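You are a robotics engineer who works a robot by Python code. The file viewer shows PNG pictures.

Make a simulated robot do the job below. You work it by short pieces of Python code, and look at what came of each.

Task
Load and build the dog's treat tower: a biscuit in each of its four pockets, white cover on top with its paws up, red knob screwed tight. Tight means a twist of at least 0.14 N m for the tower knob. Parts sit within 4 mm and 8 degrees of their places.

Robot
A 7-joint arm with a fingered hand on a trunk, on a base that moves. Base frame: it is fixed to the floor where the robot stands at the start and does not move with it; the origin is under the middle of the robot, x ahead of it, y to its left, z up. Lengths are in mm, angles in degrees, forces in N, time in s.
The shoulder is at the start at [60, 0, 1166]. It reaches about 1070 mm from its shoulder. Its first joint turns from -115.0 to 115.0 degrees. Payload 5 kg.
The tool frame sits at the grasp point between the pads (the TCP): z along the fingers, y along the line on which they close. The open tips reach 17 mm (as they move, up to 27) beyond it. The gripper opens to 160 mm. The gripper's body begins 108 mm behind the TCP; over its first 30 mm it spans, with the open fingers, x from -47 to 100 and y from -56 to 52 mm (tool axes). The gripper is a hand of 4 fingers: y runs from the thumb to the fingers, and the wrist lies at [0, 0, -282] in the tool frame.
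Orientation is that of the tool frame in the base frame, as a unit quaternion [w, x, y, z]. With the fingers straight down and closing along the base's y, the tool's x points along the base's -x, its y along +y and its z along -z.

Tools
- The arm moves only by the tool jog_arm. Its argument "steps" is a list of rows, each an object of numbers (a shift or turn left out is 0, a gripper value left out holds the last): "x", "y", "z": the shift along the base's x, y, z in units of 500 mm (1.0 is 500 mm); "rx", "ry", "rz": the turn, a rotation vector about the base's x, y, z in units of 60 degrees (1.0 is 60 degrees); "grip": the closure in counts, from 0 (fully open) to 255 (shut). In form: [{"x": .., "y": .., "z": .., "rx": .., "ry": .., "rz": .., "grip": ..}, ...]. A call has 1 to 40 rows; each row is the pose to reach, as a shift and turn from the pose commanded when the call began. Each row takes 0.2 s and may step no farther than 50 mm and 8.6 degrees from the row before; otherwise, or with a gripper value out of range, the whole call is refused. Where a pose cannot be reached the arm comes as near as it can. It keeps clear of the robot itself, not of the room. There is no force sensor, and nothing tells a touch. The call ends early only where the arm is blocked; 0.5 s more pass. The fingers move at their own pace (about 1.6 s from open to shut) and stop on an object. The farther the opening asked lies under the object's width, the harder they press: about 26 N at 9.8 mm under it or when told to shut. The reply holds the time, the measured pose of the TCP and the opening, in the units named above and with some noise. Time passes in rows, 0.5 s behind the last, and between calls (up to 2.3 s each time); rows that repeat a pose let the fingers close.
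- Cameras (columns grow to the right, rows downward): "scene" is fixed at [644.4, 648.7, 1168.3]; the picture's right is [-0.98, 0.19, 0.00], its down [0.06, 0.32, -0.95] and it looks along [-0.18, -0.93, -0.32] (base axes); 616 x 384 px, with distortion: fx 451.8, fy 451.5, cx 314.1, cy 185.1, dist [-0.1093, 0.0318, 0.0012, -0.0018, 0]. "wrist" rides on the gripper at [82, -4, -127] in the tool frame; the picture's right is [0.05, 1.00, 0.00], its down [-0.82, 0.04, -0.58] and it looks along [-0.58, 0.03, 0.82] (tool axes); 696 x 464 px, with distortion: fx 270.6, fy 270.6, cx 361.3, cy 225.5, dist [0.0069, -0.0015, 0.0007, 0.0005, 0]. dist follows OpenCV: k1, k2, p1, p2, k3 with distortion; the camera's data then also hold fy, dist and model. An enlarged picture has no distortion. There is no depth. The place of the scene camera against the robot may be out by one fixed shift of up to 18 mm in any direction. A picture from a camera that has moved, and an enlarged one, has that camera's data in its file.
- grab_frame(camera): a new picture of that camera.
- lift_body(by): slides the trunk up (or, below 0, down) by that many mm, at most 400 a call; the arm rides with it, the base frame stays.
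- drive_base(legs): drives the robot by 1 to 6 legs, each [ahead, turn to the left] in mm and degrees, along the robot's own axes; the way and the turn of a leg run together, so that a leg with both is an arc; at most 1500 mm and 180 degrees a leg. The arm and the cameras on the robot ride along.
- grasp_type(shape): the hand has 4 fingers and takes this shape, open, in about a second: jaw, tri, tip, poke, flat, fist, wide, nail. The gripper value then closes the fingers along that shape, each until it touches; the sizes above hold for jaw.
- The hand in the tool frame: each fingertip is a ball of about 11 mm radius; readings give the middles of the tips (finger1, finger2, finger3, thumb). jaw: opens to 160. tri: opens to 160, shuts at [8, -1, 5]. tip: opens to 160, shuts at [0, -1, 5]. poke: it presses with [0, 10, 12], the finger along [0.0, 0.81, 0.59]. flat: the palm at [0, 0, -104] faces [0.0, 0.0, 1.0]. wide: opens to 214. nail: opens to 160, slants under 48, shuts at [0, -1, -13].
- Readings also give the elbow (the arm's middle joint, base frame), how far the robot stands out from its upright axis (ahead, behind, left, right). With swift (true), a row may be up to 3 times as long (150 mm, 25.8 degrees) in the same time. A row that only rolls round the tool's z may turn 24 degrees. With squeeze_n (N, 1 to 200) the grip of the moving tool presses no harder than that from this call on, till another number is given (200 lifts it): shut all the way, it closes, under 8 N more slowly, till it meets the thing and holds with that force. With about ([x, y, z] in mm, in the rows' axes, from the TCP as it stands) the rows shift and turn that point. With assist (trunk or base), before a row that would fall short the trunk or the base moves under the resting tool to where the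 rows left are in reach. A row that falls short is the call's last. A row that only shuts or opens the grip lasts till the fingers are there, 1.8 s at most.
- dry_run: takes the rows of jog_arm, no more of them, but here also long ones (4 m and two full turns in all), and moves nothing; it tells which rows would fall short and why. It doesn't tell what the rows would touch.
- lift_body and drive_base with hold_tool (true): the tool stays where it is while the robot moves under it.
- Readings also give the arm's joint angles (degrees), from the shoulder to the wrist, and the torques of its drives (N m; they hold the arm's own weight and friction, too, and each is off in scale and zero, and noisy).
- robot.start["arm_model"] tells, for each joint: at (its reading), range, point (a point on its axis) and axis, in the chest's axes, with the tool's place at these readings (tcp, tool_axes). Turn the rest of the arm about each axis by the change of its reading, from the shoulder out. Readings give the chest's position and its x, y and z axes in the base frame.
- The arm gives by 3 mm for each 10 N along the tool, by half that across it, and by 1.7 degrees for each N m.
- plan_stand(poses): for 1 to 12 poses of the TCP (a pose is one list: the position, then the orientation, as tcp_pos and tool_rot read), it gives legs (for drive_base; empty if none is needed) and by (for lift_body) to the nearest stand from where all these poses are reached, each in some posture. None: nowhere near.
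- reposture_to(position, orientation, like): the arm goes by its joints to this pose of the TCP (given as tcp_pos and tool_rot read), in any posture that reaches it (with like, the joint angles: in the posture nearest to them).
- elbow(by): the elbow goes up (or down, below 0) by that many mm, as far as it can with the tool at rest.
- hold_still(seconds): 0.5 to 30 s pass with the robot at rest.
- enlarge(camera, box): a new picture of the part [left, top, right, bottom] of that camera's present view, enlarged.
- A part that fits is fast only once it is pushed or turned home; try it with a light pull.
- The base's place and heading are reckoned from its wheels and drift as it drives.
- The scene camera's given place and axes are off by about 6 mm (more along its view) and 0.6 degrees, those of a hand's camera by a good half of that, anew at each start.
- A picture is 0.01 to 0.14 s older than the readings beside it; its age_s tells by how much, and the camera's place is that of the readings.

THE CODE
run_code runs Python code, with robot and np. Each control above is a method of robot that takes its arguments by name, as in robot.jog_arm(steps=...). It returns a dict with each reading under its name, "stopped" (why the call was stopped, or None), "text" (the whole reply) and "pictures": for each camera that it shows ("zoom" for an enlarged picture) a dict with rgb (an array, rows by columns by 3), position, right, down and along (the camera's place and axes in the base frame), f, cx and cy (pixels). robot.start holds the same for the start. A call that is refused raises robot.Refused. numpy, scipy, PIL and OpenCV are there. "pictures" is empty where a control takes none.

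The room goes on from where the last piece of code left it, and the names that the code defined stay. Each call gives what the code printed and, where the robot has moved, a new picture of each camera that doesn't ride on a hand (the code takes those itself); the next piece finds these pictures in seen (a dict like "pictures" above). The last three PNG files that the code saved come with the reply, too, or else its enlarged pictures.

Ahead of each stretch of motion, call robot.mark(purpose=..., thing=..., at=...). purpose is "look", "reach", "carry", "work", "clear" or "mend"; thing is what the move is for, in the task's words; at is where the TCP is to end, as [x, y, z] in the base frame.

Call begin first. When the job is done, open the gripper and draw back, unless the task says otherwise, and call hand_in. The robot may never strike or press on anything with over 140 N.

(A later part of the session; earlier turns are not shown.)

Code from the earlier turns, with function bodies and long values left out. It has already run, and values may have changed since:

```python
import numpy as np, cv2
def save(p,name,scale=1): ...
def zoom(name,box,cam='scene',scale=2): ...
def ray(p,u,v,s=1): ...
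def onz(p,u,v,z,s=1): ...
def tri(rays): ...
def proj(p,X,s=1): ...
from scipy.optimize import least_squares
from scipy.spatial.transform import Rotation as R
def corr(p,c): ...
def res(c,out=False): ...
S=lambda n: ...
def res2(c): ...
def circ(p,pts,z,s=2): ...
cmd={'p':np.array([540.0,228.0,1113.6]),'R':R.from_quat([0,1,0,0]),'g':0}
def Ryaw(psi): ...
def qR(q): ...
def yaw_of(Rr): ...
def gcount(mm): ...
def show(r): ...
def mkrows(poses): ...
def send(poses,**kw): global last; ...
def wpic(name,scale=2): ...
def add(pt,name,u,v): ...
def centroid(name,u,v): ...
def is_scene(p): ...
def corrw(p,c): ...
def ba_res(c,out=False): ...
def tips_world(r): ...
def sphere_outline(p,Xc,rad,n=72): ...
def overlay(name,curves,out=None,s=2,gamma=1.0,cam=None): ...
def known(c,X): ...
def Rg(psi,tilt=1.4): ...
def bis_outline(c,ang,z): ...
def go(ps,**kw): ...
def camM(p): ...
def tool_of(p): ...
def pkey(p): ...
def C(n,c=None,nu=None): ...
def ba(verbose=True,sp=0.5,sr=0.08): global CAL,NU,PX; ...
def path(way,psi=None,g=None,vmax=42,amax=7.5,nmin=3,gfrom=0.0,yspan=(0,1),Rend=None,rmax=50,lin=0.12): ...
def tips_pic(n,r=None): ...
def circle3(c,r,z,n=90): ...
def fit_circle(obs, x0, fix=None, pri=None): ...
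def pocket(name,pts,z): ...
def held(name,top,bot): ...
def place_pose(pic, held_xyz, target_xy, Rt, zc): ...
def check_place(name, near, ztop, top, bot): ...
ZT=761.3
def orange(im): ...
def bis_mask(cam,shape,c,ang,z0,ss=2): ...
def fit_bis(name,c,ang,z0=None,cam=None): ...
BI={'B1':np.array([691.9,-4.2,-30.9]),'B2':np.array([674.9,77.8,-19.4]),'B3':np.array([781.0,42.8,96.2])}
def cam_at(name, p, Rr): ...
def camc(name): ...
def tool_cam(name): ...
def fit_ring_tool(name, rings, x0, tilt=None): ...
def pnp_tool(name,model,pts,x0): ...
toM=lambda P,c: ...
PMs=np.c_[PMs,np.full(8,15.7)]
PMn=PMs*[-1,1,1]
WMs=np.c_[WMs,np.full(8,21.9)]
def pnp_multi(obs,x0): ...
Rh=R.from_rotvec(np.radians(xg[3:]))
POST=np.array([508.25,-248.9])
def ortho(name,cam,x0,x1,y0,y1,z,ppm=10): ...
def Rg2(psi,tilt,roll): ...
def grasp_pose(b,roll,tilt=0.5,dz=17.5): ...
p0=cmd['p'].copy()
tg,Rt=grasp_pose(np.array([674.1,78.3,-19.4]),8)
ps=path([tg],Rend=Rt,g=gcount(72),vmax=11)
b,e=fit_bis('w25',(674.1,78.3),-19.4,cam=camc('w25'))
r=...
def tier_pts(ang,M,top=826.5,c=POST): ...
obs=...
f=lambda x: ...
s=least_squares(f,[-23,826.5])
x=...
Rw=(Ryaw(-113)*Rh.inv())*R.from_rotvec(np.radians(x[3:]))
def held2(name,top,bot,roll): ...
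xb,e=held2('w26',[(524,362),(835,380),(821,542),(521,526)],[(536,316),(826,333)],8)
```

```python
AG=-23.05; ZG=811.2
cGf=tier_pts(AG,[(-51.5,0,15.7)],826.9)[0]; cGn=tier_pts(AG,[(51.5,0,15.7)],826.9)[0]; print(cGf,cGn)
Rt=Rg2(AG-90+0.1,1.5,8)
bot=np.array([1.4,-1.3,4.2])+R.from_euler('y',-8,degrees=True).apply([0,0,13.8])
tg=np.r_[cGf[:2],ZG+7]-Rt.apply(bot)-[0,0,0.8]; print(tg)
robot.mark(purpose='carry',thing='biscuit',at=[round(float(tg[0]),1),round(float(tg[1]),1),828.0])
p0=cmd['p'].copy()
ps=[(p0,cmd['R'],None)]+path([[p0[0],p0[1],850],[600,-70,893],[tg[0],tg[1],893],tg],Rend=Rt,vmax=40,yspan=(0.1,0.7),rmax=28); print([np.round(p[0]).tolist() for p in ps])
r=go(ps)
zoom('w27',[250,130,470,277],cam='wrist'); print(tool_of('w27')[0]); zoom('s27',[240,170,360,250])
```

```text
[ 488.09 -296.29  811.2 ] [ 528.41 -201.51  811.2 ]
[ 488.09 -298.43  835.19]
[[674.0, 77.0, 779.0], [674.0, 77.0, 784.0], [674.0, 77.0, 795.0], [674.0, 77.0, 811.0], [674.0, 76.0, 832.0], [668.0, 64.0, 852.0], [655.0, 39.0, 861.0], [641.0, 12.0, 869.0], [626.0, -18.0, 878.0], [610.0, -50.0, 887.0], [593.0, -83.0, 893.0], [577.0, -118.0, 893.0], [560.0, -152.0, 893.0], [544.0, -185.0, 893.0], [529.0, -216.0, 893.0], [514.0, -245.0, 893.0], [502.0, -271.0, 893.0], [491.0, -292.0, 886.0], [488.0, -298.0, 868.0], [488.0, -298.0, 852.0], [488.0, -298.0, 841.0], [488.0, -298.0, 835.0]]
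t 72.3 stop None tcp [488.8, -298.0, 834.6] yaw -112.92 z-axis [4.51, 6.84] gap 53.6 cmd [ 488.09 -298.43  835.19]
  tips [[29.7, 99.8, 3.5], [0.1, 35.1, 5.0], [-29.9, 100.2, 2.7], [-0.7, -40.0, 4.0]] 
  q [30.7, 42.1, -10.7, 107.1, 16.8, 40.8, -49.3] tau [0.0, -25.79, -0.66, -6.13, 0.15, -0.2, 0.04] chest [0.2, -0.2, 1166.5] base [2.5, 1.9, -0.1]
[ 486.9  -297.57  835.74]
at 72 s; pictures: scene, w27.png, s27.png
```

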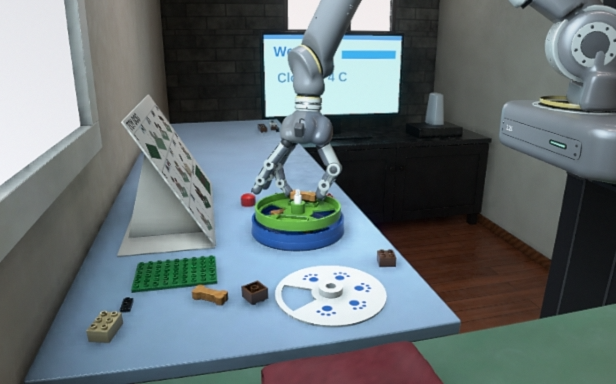

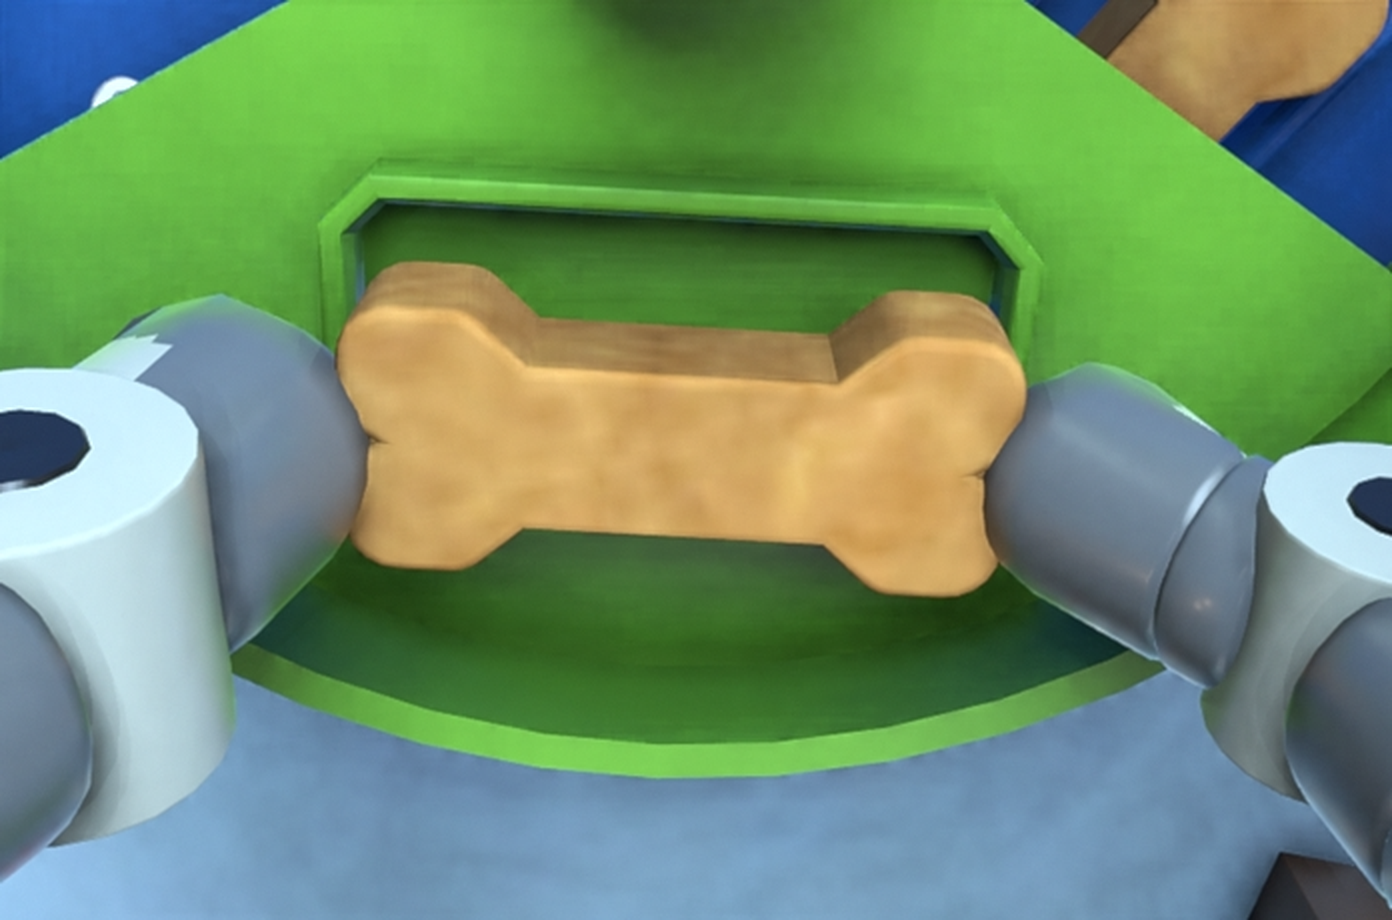

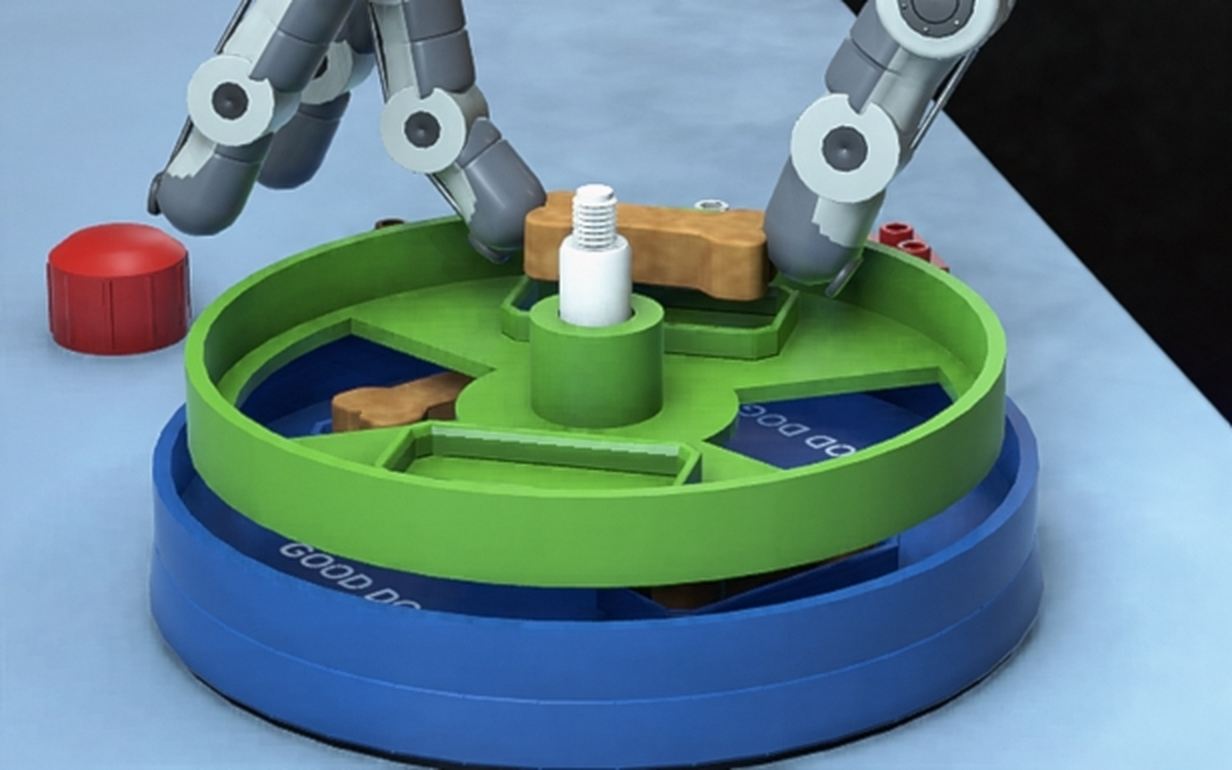

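```python
def check2(name,near,ztop,top,bot,roll):
    cam=camc(name); p,Rr=cmd['p']+[0,0,0.8],cmd['R']
    P=np.array([onz(cam,*q,ztop,2) for q in near]); v=P[2]+P[3]-P[0]-P[1]; a=np.arctan2(v[1],v[0]); u=np.array([np.cos(a),np.sin(a),0]); n=np.array([-u[1],u[0],0])
    c=P.mean(0)-n*14.3
    print('pocket',c,np.degrees(a),'len',np.linalg.norm(P[0]-P[3]),np.linalg.norm(P[1]-P[2]))
    x,e=held2(name,top,bot,roll); Rb=Rr*R.from_rotvec(np.radians(x[3:])); b=p+Rr.apply(x[:3])+Rb.apply([0,0,13.8]); yb=Rb.as_matrix()[:,1]
    ab=np.degrees(np.arctan2(yb[1],yb[0]))
    print('held',x,'\nbiscuit bottom',b,ab,'off along, toward camera',(b-c)@u,(b-c)@n)
    return c-b,np.degrees(a)-ab
d,da=check2('w27',[(318,225),(370,175),(996,208),(1042,264)],ZG,[(526,365),(838,382),(824,545),(523,528)],[(538,317),(829,335)],8)
print(d,da)
```

```text
pocket [ 488.1  -295.15  811.2 ] -23.131124681835434 len 67.0728896821148 57.14886210598264
held [ 1.9  -1.53  4.04 -0.06 -9.82  0.12] 
biscuit bottom [ 487.9  -296.17  818.43] -23.07233738646921 off along, toward camera 0.21365924178998477 -1.012145685207952
[ 0.2   1.01 -7.23] -0.058787295366222736
at 72 s; pictures: none, as the robot has not moved
```

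```python
tg=cmd['p']+[0.2,0.9,-7.4]; Rt=cmd['R']
ps=path([tg],vmax=5); ps+=[(tg,Rt,None),(tg,Rt,gcount(70))]
r=go(ps)
zoom('w28',[250,130,470,277],cam='wrist'); zoom('s28',[240,170,360,250])
```

```text
t 74.6 stop None tcp [489.4, -298.8, 828.3] yaw -112.87 z-axis [4.73, 6.72] gap 69.3 cmd [ 488.29 -297.53  827.79]
  tips [[30.2, 122.6, -13.0], [-0.1, 44.5, 6.4], [-30.2, 123.3, -13.1], [-0.2, -47.1, 4.3]] 
  q [30.9, 42.9, -10.3, 107.1, 17.4, 39.8, -49.4] tau [0.09, -26.02, -0.45, -6.3, -0.01, -0.19, 0.03] chest [0.1, -0.1, 1166.5] base [2.5, 1.9, -0.1]
at 75 s; pictures: scene, w28.png, s28.png
```

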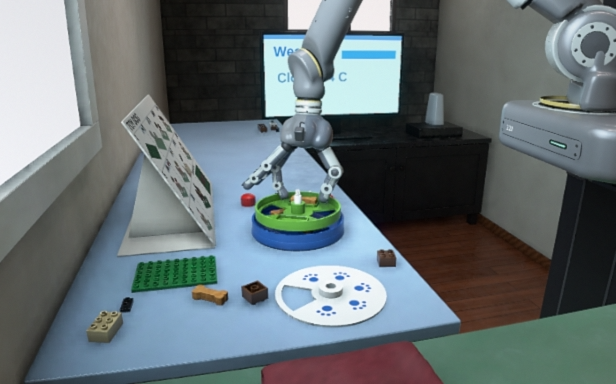

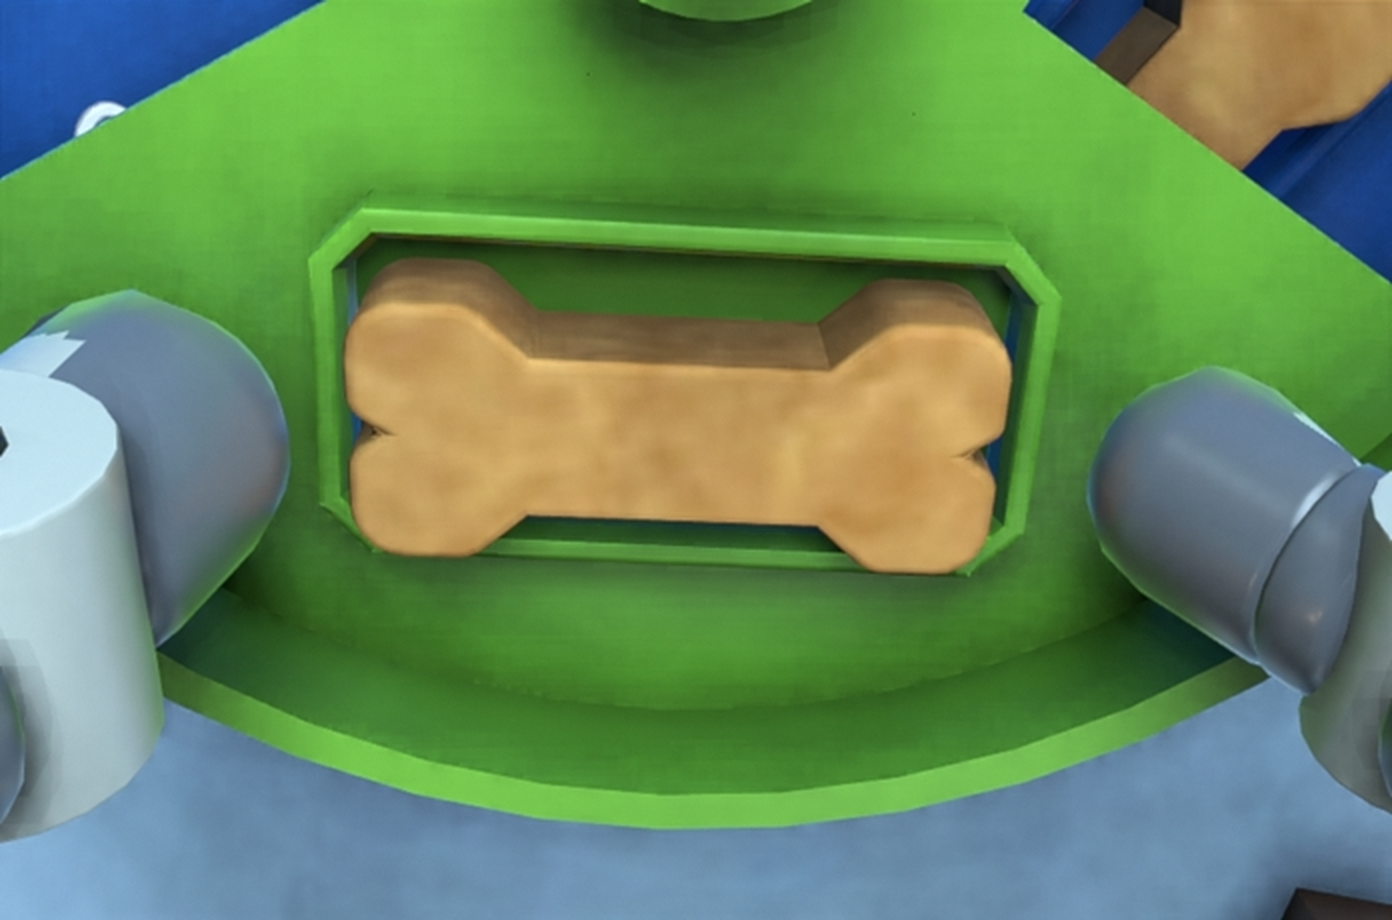

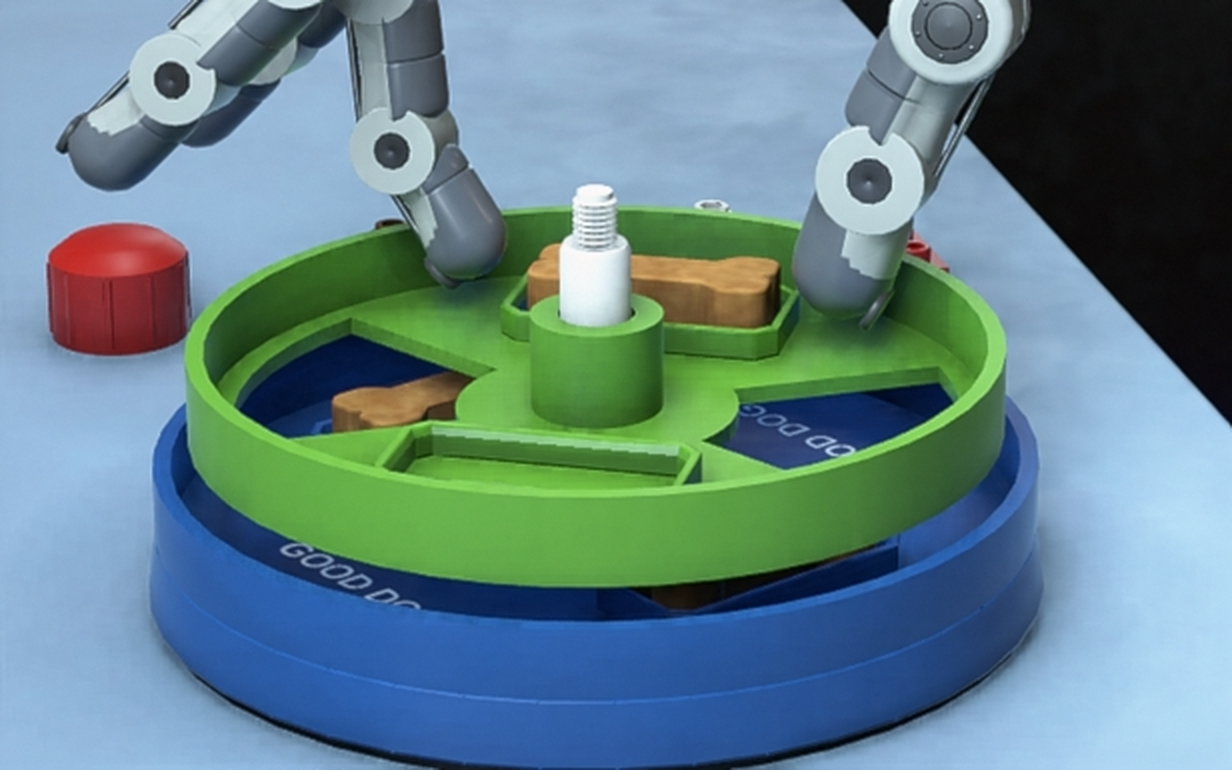

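```python
tg,Rt=grasp_pose(np.array([691.4,-3.9,-31.0]),-11); print(tg)
robot.mark(purpose='reach',thing='biscuit',at=[round(float(x),1) for x in tg])
p0=cmd['p'].copy()
ps=path([[p0[0],p0[1],895],[560,-170,895],[tg[0]-10,tg[1]-12,860],[tg[0],tg[1],815]],Rend=Rt,vmax=42,yspan=(0.2,0.9),rmax=26); print([np.round(p[0]).tolist() for p in ps])
r=go(ps)
zoom('w29',[240,130,480,290],cam='wrist'); zoom('s29',[170,250,300,330])
print(fit_bis('w29',(691.4,-3.9),-31,cam=camc('w29')),fit_bis('w29',(691.4,-3.9),-31))
```

```text
[692.32  -4.03 778.8 ]
[[488.0, -298.0, 835.0], [488.0, -298.0, 849.0], [488.0, -297.0, 871.0], [495.0, -286.0, 893.0], [511.0, -257.0, 895.0], [529.0, -224.0, 895.0], [549.0, -189.0, 895.0], [572.0, -155.0, 891.0], [598.0, -123.0, 884.0], [622.0, -92.0, 877.0], [645.0, -63.0, 871.0], [665.0, -37.0, 865.0], [681.0, -18.0, 854.0], [688.0, -9.0, 835.0], [691.0, -6.0, 822.0], [692.0, -4.0, 815.0]]
t 78.3 stop None tcp [693.1, -3.8, 814.1] yaw -121.02 z-axis [-5.05, -9.15] gap 69.4 cmd [692.32  -4.03 815.  ]
  tips [[30.1, 125.5, -15.3], [-0.1, 44.5, 6.4], [-30.0, 125.1, -15.6], [-0.2, -47.1, 4.3]] 
  q [-18.3, 60.9, -24.1, 76.1, -1.1, 61.4, 9.2] tau [0.3, -31.82, -3.79, -8.09, -0.36, -0.41, 0.16] chest [-0.0, 0.1, 1166.8] base [2.5, 1.9, -0.1]
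(array([690.49,  -3.28, -30.73]), np.float64(0.005)) (array([691.14,   0.21, -30.74]), np.float64(0.013))
at 78 s; pictures: scene, w29.png, s29.png
```

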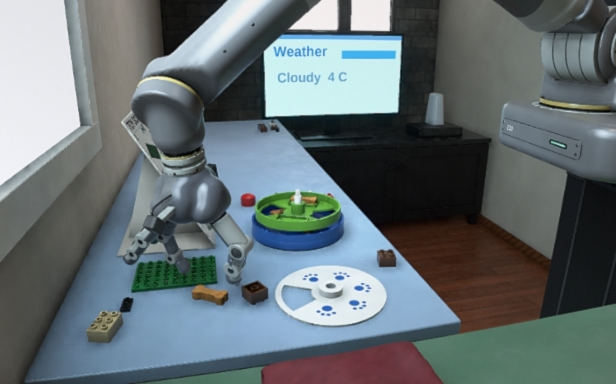

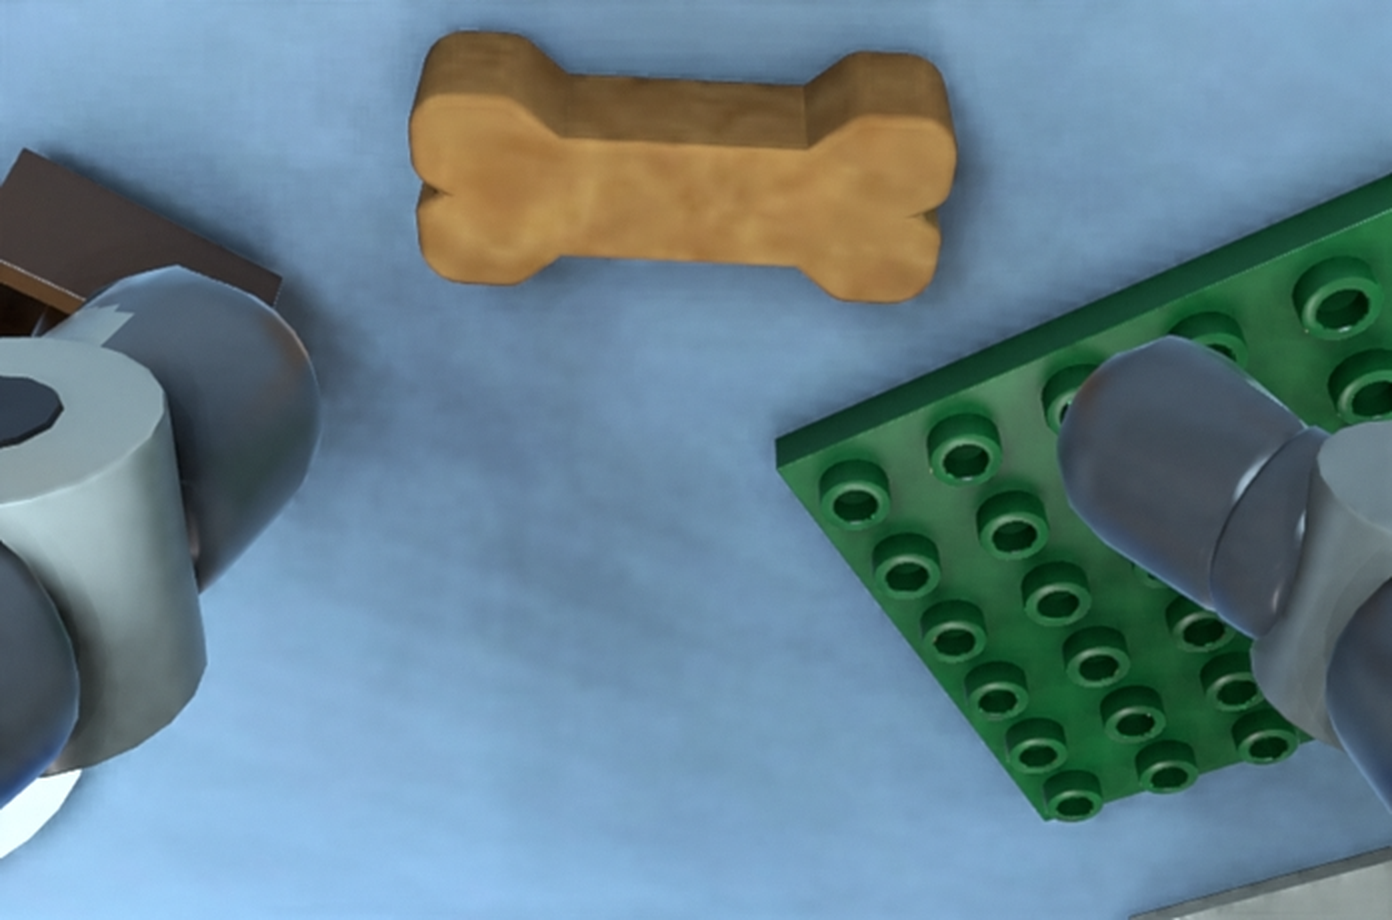

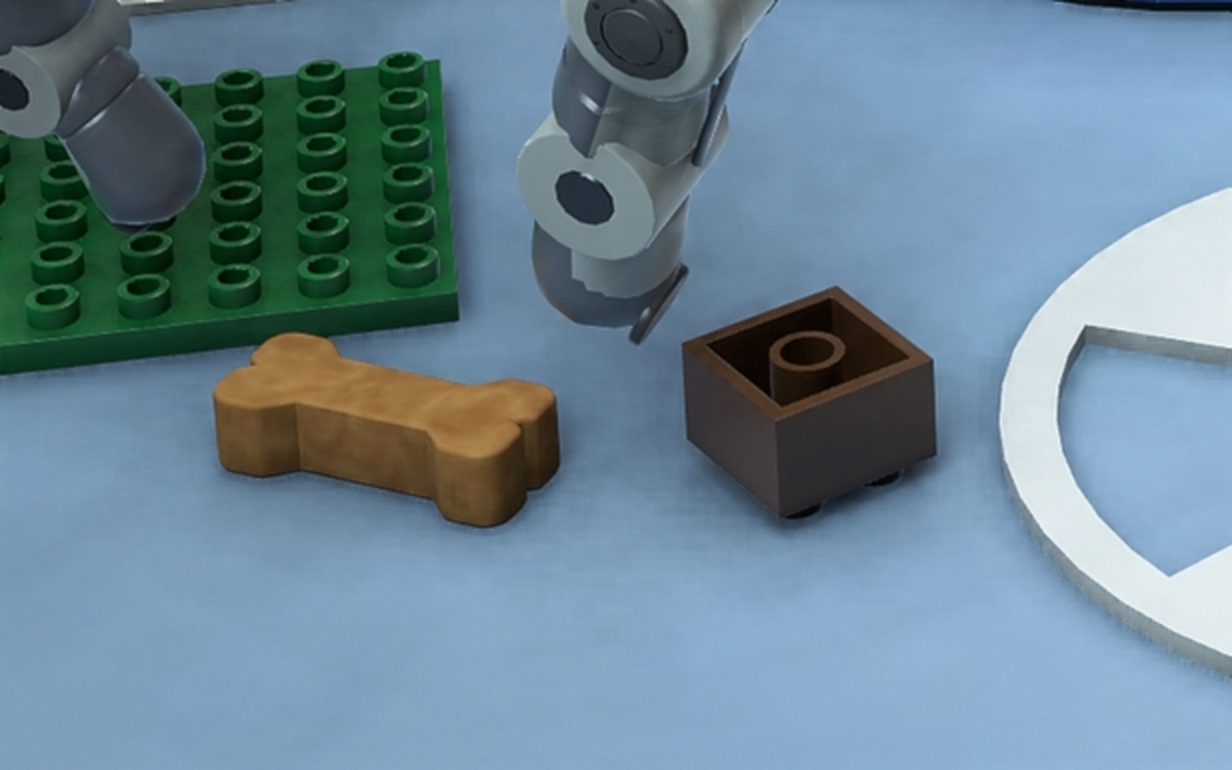

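```python
tg,Rt=grasp_pose(np.array([690.9,-3.3,-30.8]),-11,dz=17.7); print(tg)
ps=path([tg],Rend=Rt,vmax=12); ps+=[(tg,Rt,None),(tg,Rt,gcount(45))]
r=go(ps,squeeze_n=15)
zoom('w30',[250,130,470,277],cam='wrist'); zoom('s30',[110,240,290,330])
```

```text
[691.82  -3.42 779.  ]
t 80.6 stop None tcp [691.8, -1.6, 779.3] yaw -120.86 z-axis [-5.04, -9.16] gap 53.2 cmd [691.82  -3.42 779.  ]
  tips [[30.2, 113.3, -4.6], [0.2, 36.1, 6.2], [-29.9, 111.3, -4.8], [-0.4, -38.9, 3.6]] 
  q [-17.7, 64.3, -23.1, 74.9, 0.3, 58.7, 10.3] tau [-0.3, -32.03, -4.92, -8.2, -0.59, -0.39, 0.17] chest [-0.0, 0.1, 1166.8] base [2.5, 1.9, -0.1]
at 81 s; pictures: scene, w30.png, s30.png
```

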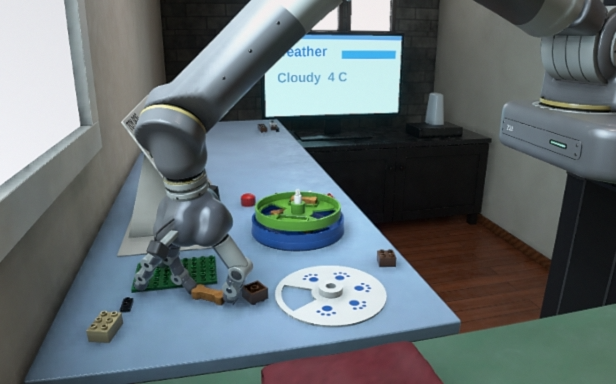

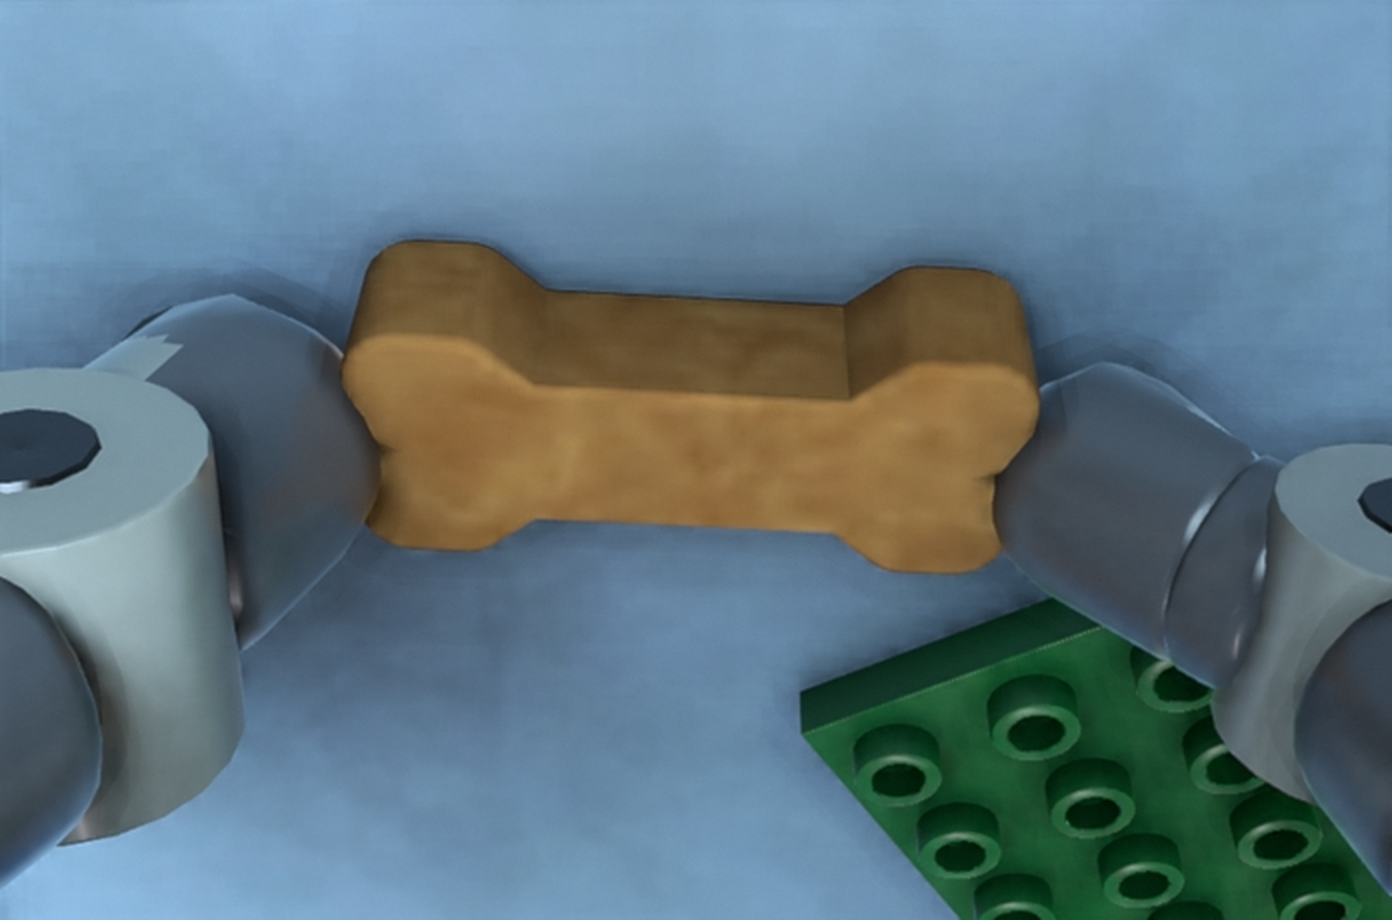

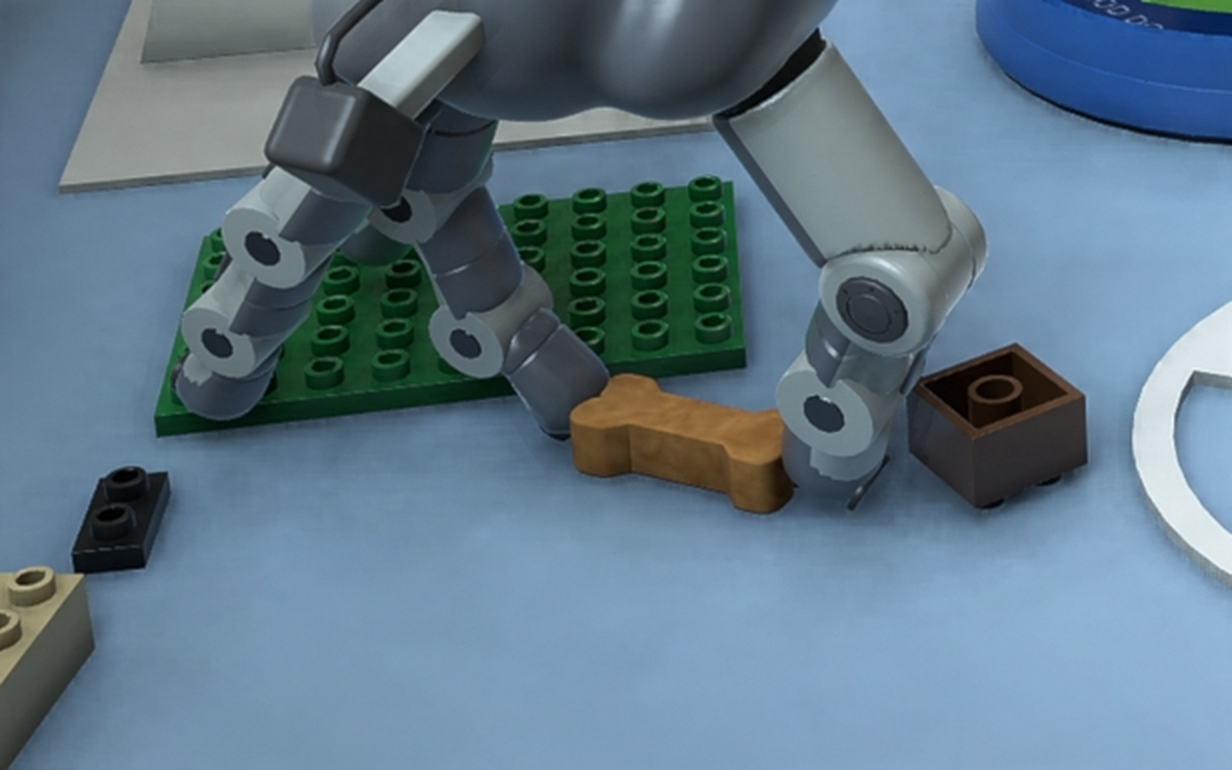

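```python
xb,e=held2('w30',[(532,385),(851,402),(838,534),(533,519)],[(547,288),(845,306)],-11); print(xb,e)
Rt=Rg2(AG-90+xb[5],1.5,-11)
bot=xb[:3]+R.from_euler('y',10,degrees=True).apply([0,0,13.8])
tg=np.r_[cGn[:2]+[0.1,0.8],ZG+7]-Rt.apply(bot)-[0,0,0.8]; print(tg)
robot.mark(purpose='carry',thing='biscuit',at=[round(float(tg[0]),1),round(float(tg[1]),1),828.0])
p0=cmd['p'].copy()
ps=path([[p0[0],p0[1],845],[tg[0]+12,tg[1]+15,875],tg],Rend=Rt,vmax=38,yspan=(0.15,0.8),rmax=30); print([np.round(p[0]).tolist() for p in ps])
r=go(ps)
zoom('w31',[250,130,470,277],cam='wrist'); zoom('s31',[240,170,360,250])
```

```text
[ 1.92 -0.63  3.11 -0.55  9.13 -0.48] [-0.37 -0.11  1.04 -0.33 -4.31  1.49  2.73  1.28 -0.1  -0.13  0.95 -2.18
 -0.84 -1.5  -0.39]
[ 528.26 -201.75  834.62]
[[692.0, -3.0, 786.0], [692.0, -3.0, 799.0], [692.0, -4.0, 820.0], [684.0, -13.0, 842.0], [666.0, -35.0, 850.0], [644.0, -61.0, 854.0], [621.0, -89.0, 859.0], [599.0, -116.0, 863.0], [577.0, -142.0, 868.0], [558.0, -165.0, 872.0], [542.0, -185.0, 869.0], [534.0, -195.0, 853.0], [530.0, -200.0, 841.0], [528.0, -202.0, 835.0]]
t 83.9 stop None tcp [529.1, -200.7, 834.3] yaw -113.48 z-axis [-3.0, -10.42] gap 52.7 cmd [ 528.26 -201.75  834.62]
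  tips [[29.9, 93.8, 5.8], [0.5, 36.9, 6.5], [-29.9, 94.2, 5.2], [-0.4, -38.9, 3.6]] 
  q [-2.9, 43.4, -24.5, 110.5, 2.8, 34.2, -10.5] tau [-0.9, -25.75, -3.6, -6.4, -0.5, -0.47, 0.05] chest [0.4, 0.3, 1167.5] base [2.5, 1.9, -0.1]
at 84 s; pictures: scene, w31.png, s31.png
```

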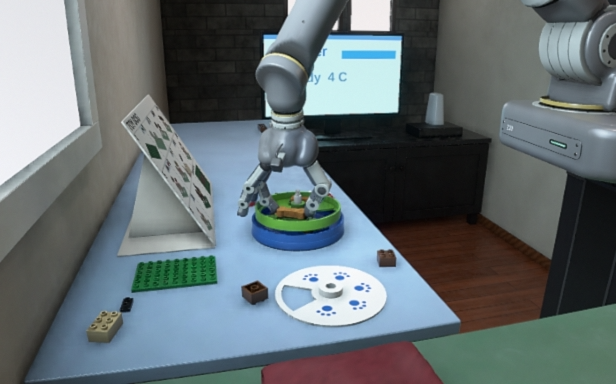

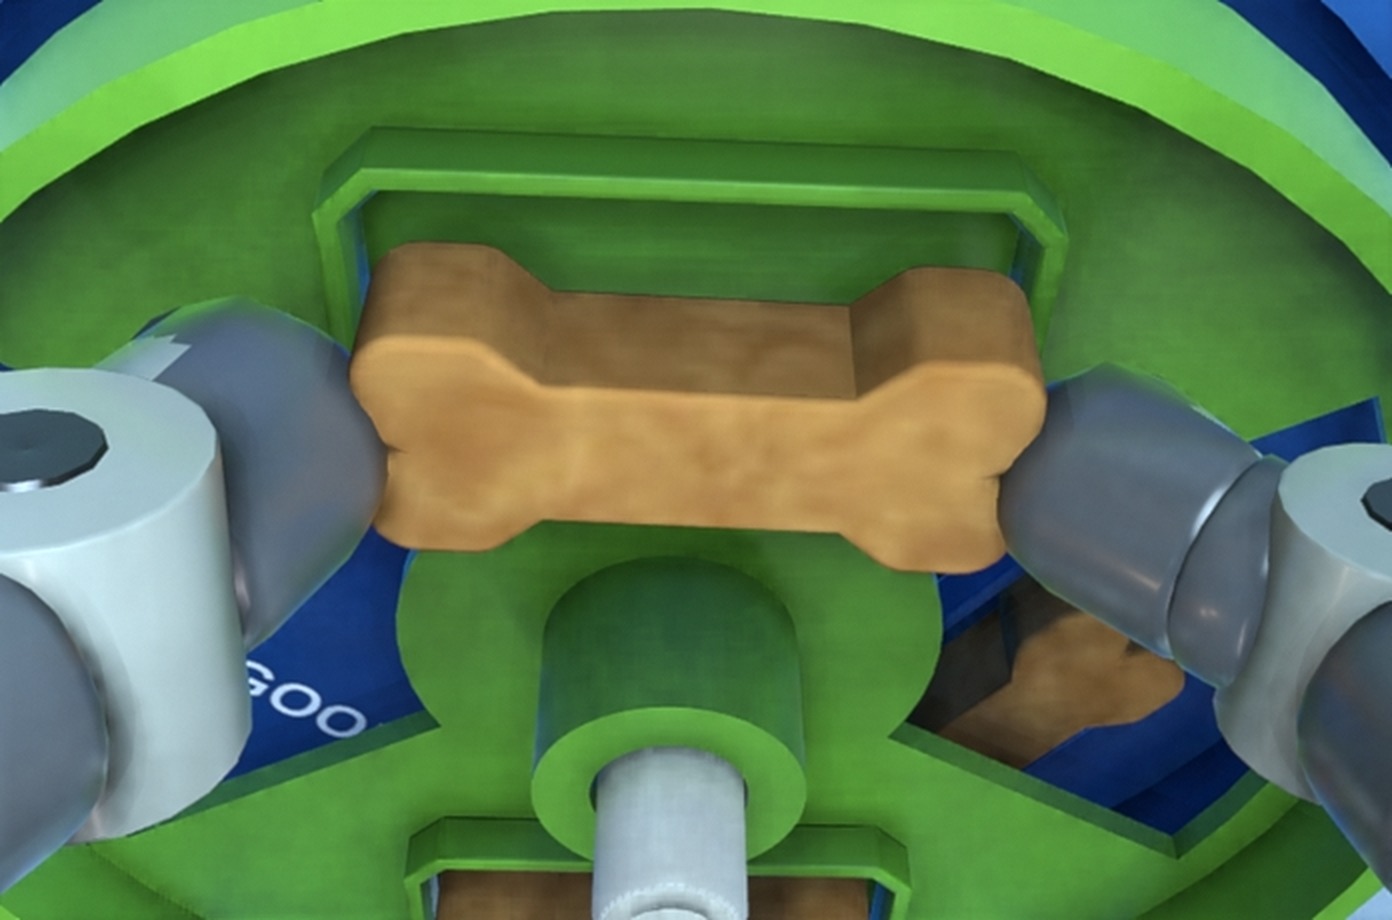

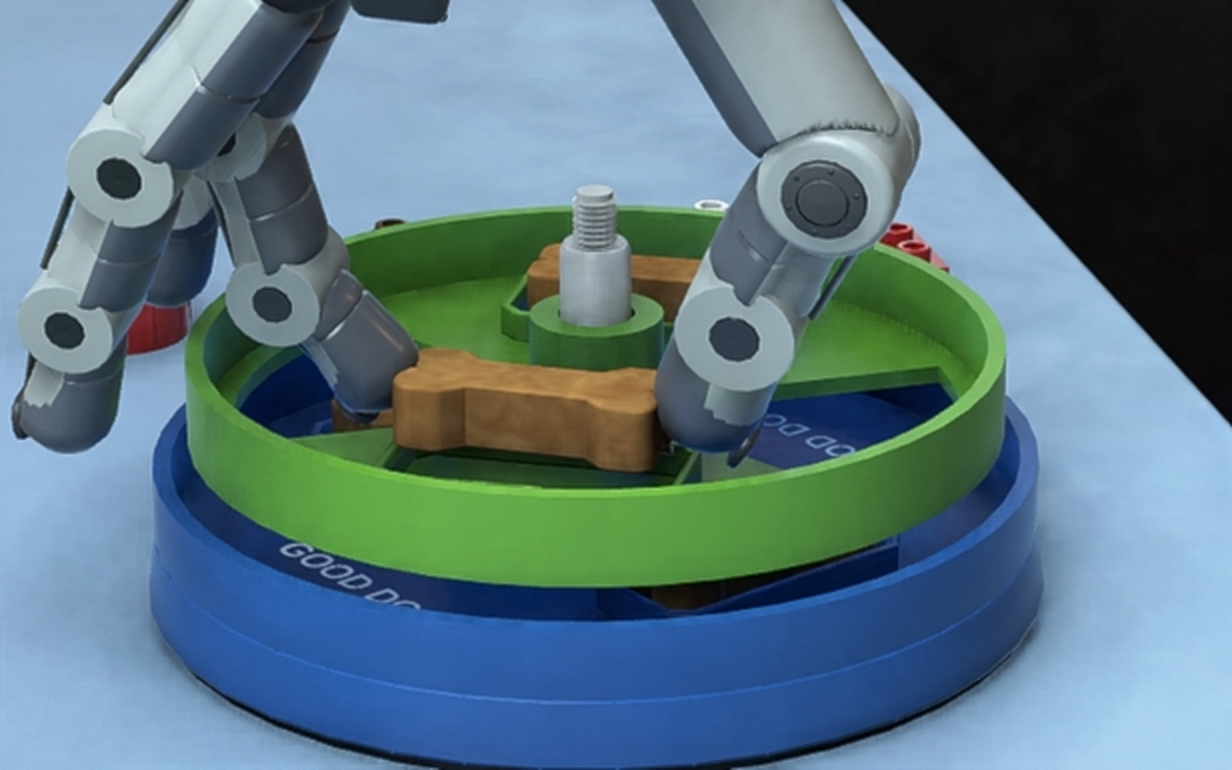

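```python
d,da=check2('w31',[(312,215),(362,168),(1028,192),(1070,242)],ZG,[(540,386),(858,402),(843,534),(540,520)],[(553,289),(851,306)],-11)
print(d,da)
assert np.hypot(*d[:2])<2.5
tg=cmd['p']+[d[0],d[1],-7.0]; Rt=Rg2(AG-90+xb[5]+da,2.3,-11)
ps=path([tg],Rend=Rt,vmax=5); ps+=[(tg,Rt,None),(tg,Rt,gcount(70))]
r=go(ps)
zoom('w32',[250,130,470,277],cam='wrist'); zoom('s32',[240,170,360,250])
```

```text
pocket [ 527.51 -202.8   811.2 ] -23.077635710524778 len 67.45686576796233 57.851594760386824
held [ 1.76 -0.04  3.37 -0.13  9.14 -0.34] 
biscuit bottom [ 528.92 -201.34  818.  ] -23.16992119862425 off along, toward camera 0.7240729508008533 1.8919057304098748
[-1.41 -1.46 -6.8 ] 0.09228548809947412
t 86.0 stop None tcp [527.4, -202.4, 828.6] yaw -113.55 z-axis [-2.07, -10.61] gap 69.2 cmd [ 526.85 -203.21  827.62]
  tips [[29.7, 123.6, -13.9], [0.3, 45.1, 6.1], [-29.5, 123.7, -13.4], [-0.8, -46.7, 3.5]] 
  q [-2.3, 43.6, -23.9, 111.4, 3.9, 31.5, -10.2] tau [-0.11, -24.83, -3.39, -6.02, -0.27, -0.37, 0.03] chest [0.5, 0.2, 1167.5] base [2.5, 1.9, -0.1]
at 86 s; pictures: scene, w32.png, s32.png
```

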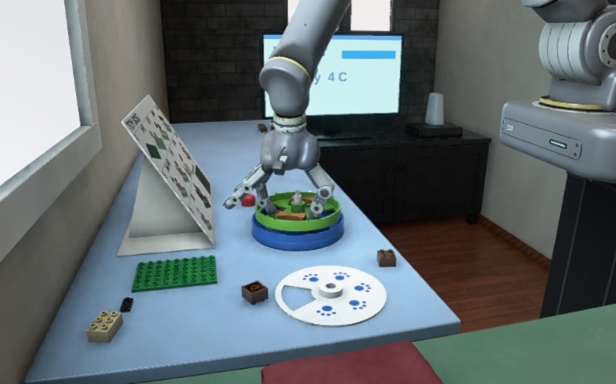

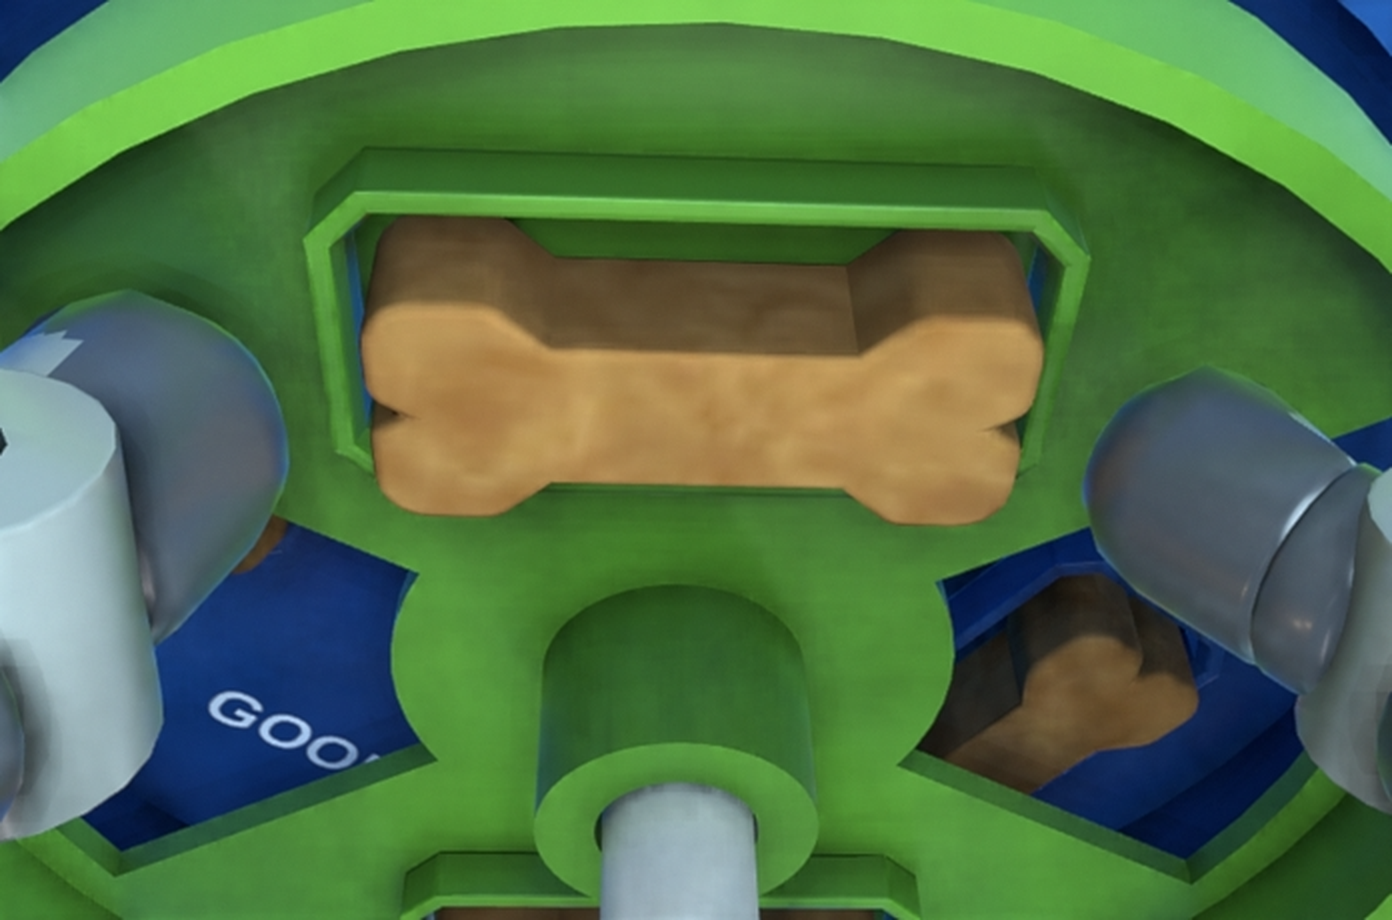

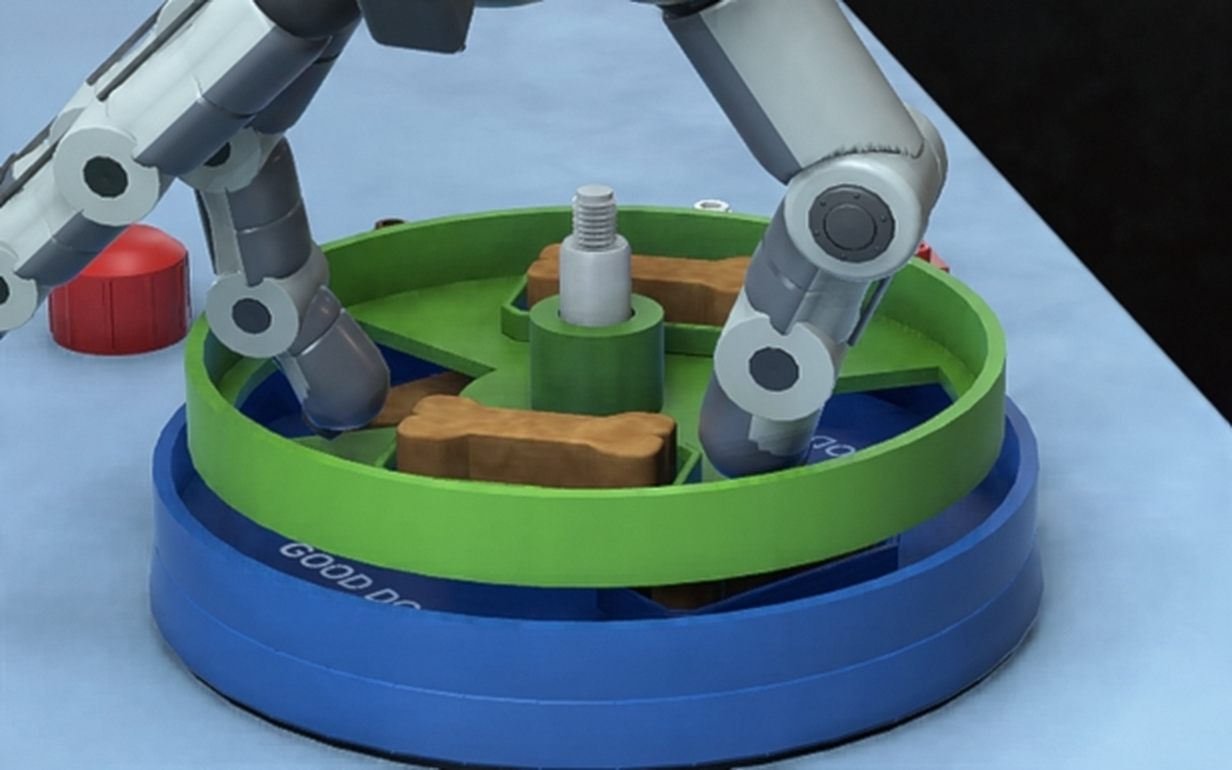

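```python
CC=np.array([494.8,16.1])
robot.mark(purpose='reach',thing='white cover',at=[495,16,782.5])
p0=cmd['p'].copy(); Rt=Rg(-90,0.5)
ps=path([[p0[0]+2,p0[1]+4,875],[CC[0],CC[1],845]],Rend=Rt,vmax=42,yspan=(0.15,0.95),rmax=24); print([np.round(p[0]).tolist() for p in ps])
r=go(ps)
r=robot.grasp_type(shape='jaw'); show(r); last=r
zoom('w33',[215,60,505,253],cam='wrist'); zoom('s33',[240,170,360,250])
```

```text
[[527.0, -202.0, 836.0], [528.0, -201.0, 855.0], [526.0, -182.0, 872.0], [521.0, -147.0, 868.0], [515.0, -110.0, 863.0], [509.0, -73.0, 857.0], [503.0, -39.0, 853.0], [499.0, -11.0, 849.0], [496.0, 8.0, 846.0], [495.0, 16.0, 845.0]]
t 88.5 stop None tcp [495.5, 17.0, 843.9] yaw -90.16 z-axis [0.73, 0.24] gap 69.3 cmd [494.8  16.1 845. ]
  tips [[30.7, 123.0, -13.4], [0.3, 45.1, 6.1], [-30.0, 122.8, -13.5], [-0.8, -46.7, 3.5]] 
  q [-9.9, 32.7, -8.8, 124.5, 6.3, 26.5, -16.2] tau [0.26, -23.09, 0.06, -4.78, -0.14, -0.25, 0.0] chest [0.6, 0.5, 1167.5] base [2.5, 1.9, -0.1]
t 89.4 stop None tcp [495.1, 16.7, 844.0] yaw -90.25 z-axis [0.81, 0.32] gap 160.1 cmd [494.8  16.1 845. ]
  tips [[29.6, 86.8, 10.4], [0.5, 89.8, 6.7], [-29.7, 87.2, 10.1], [0.2, -89.1, 6.0]] 
  q [-9.7, 32.6, -8.8, 124.5, 6.3, 26.5, -16.3] tau [0.29, -22.4, -0.08, -5.67, -0.31, -0.31, 0.14] chest [0.5, 0.3, 1167.5] base [2.5, 1.9, -0.1]
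at 89 s; pictures: scene, w33.png, s33.png
```

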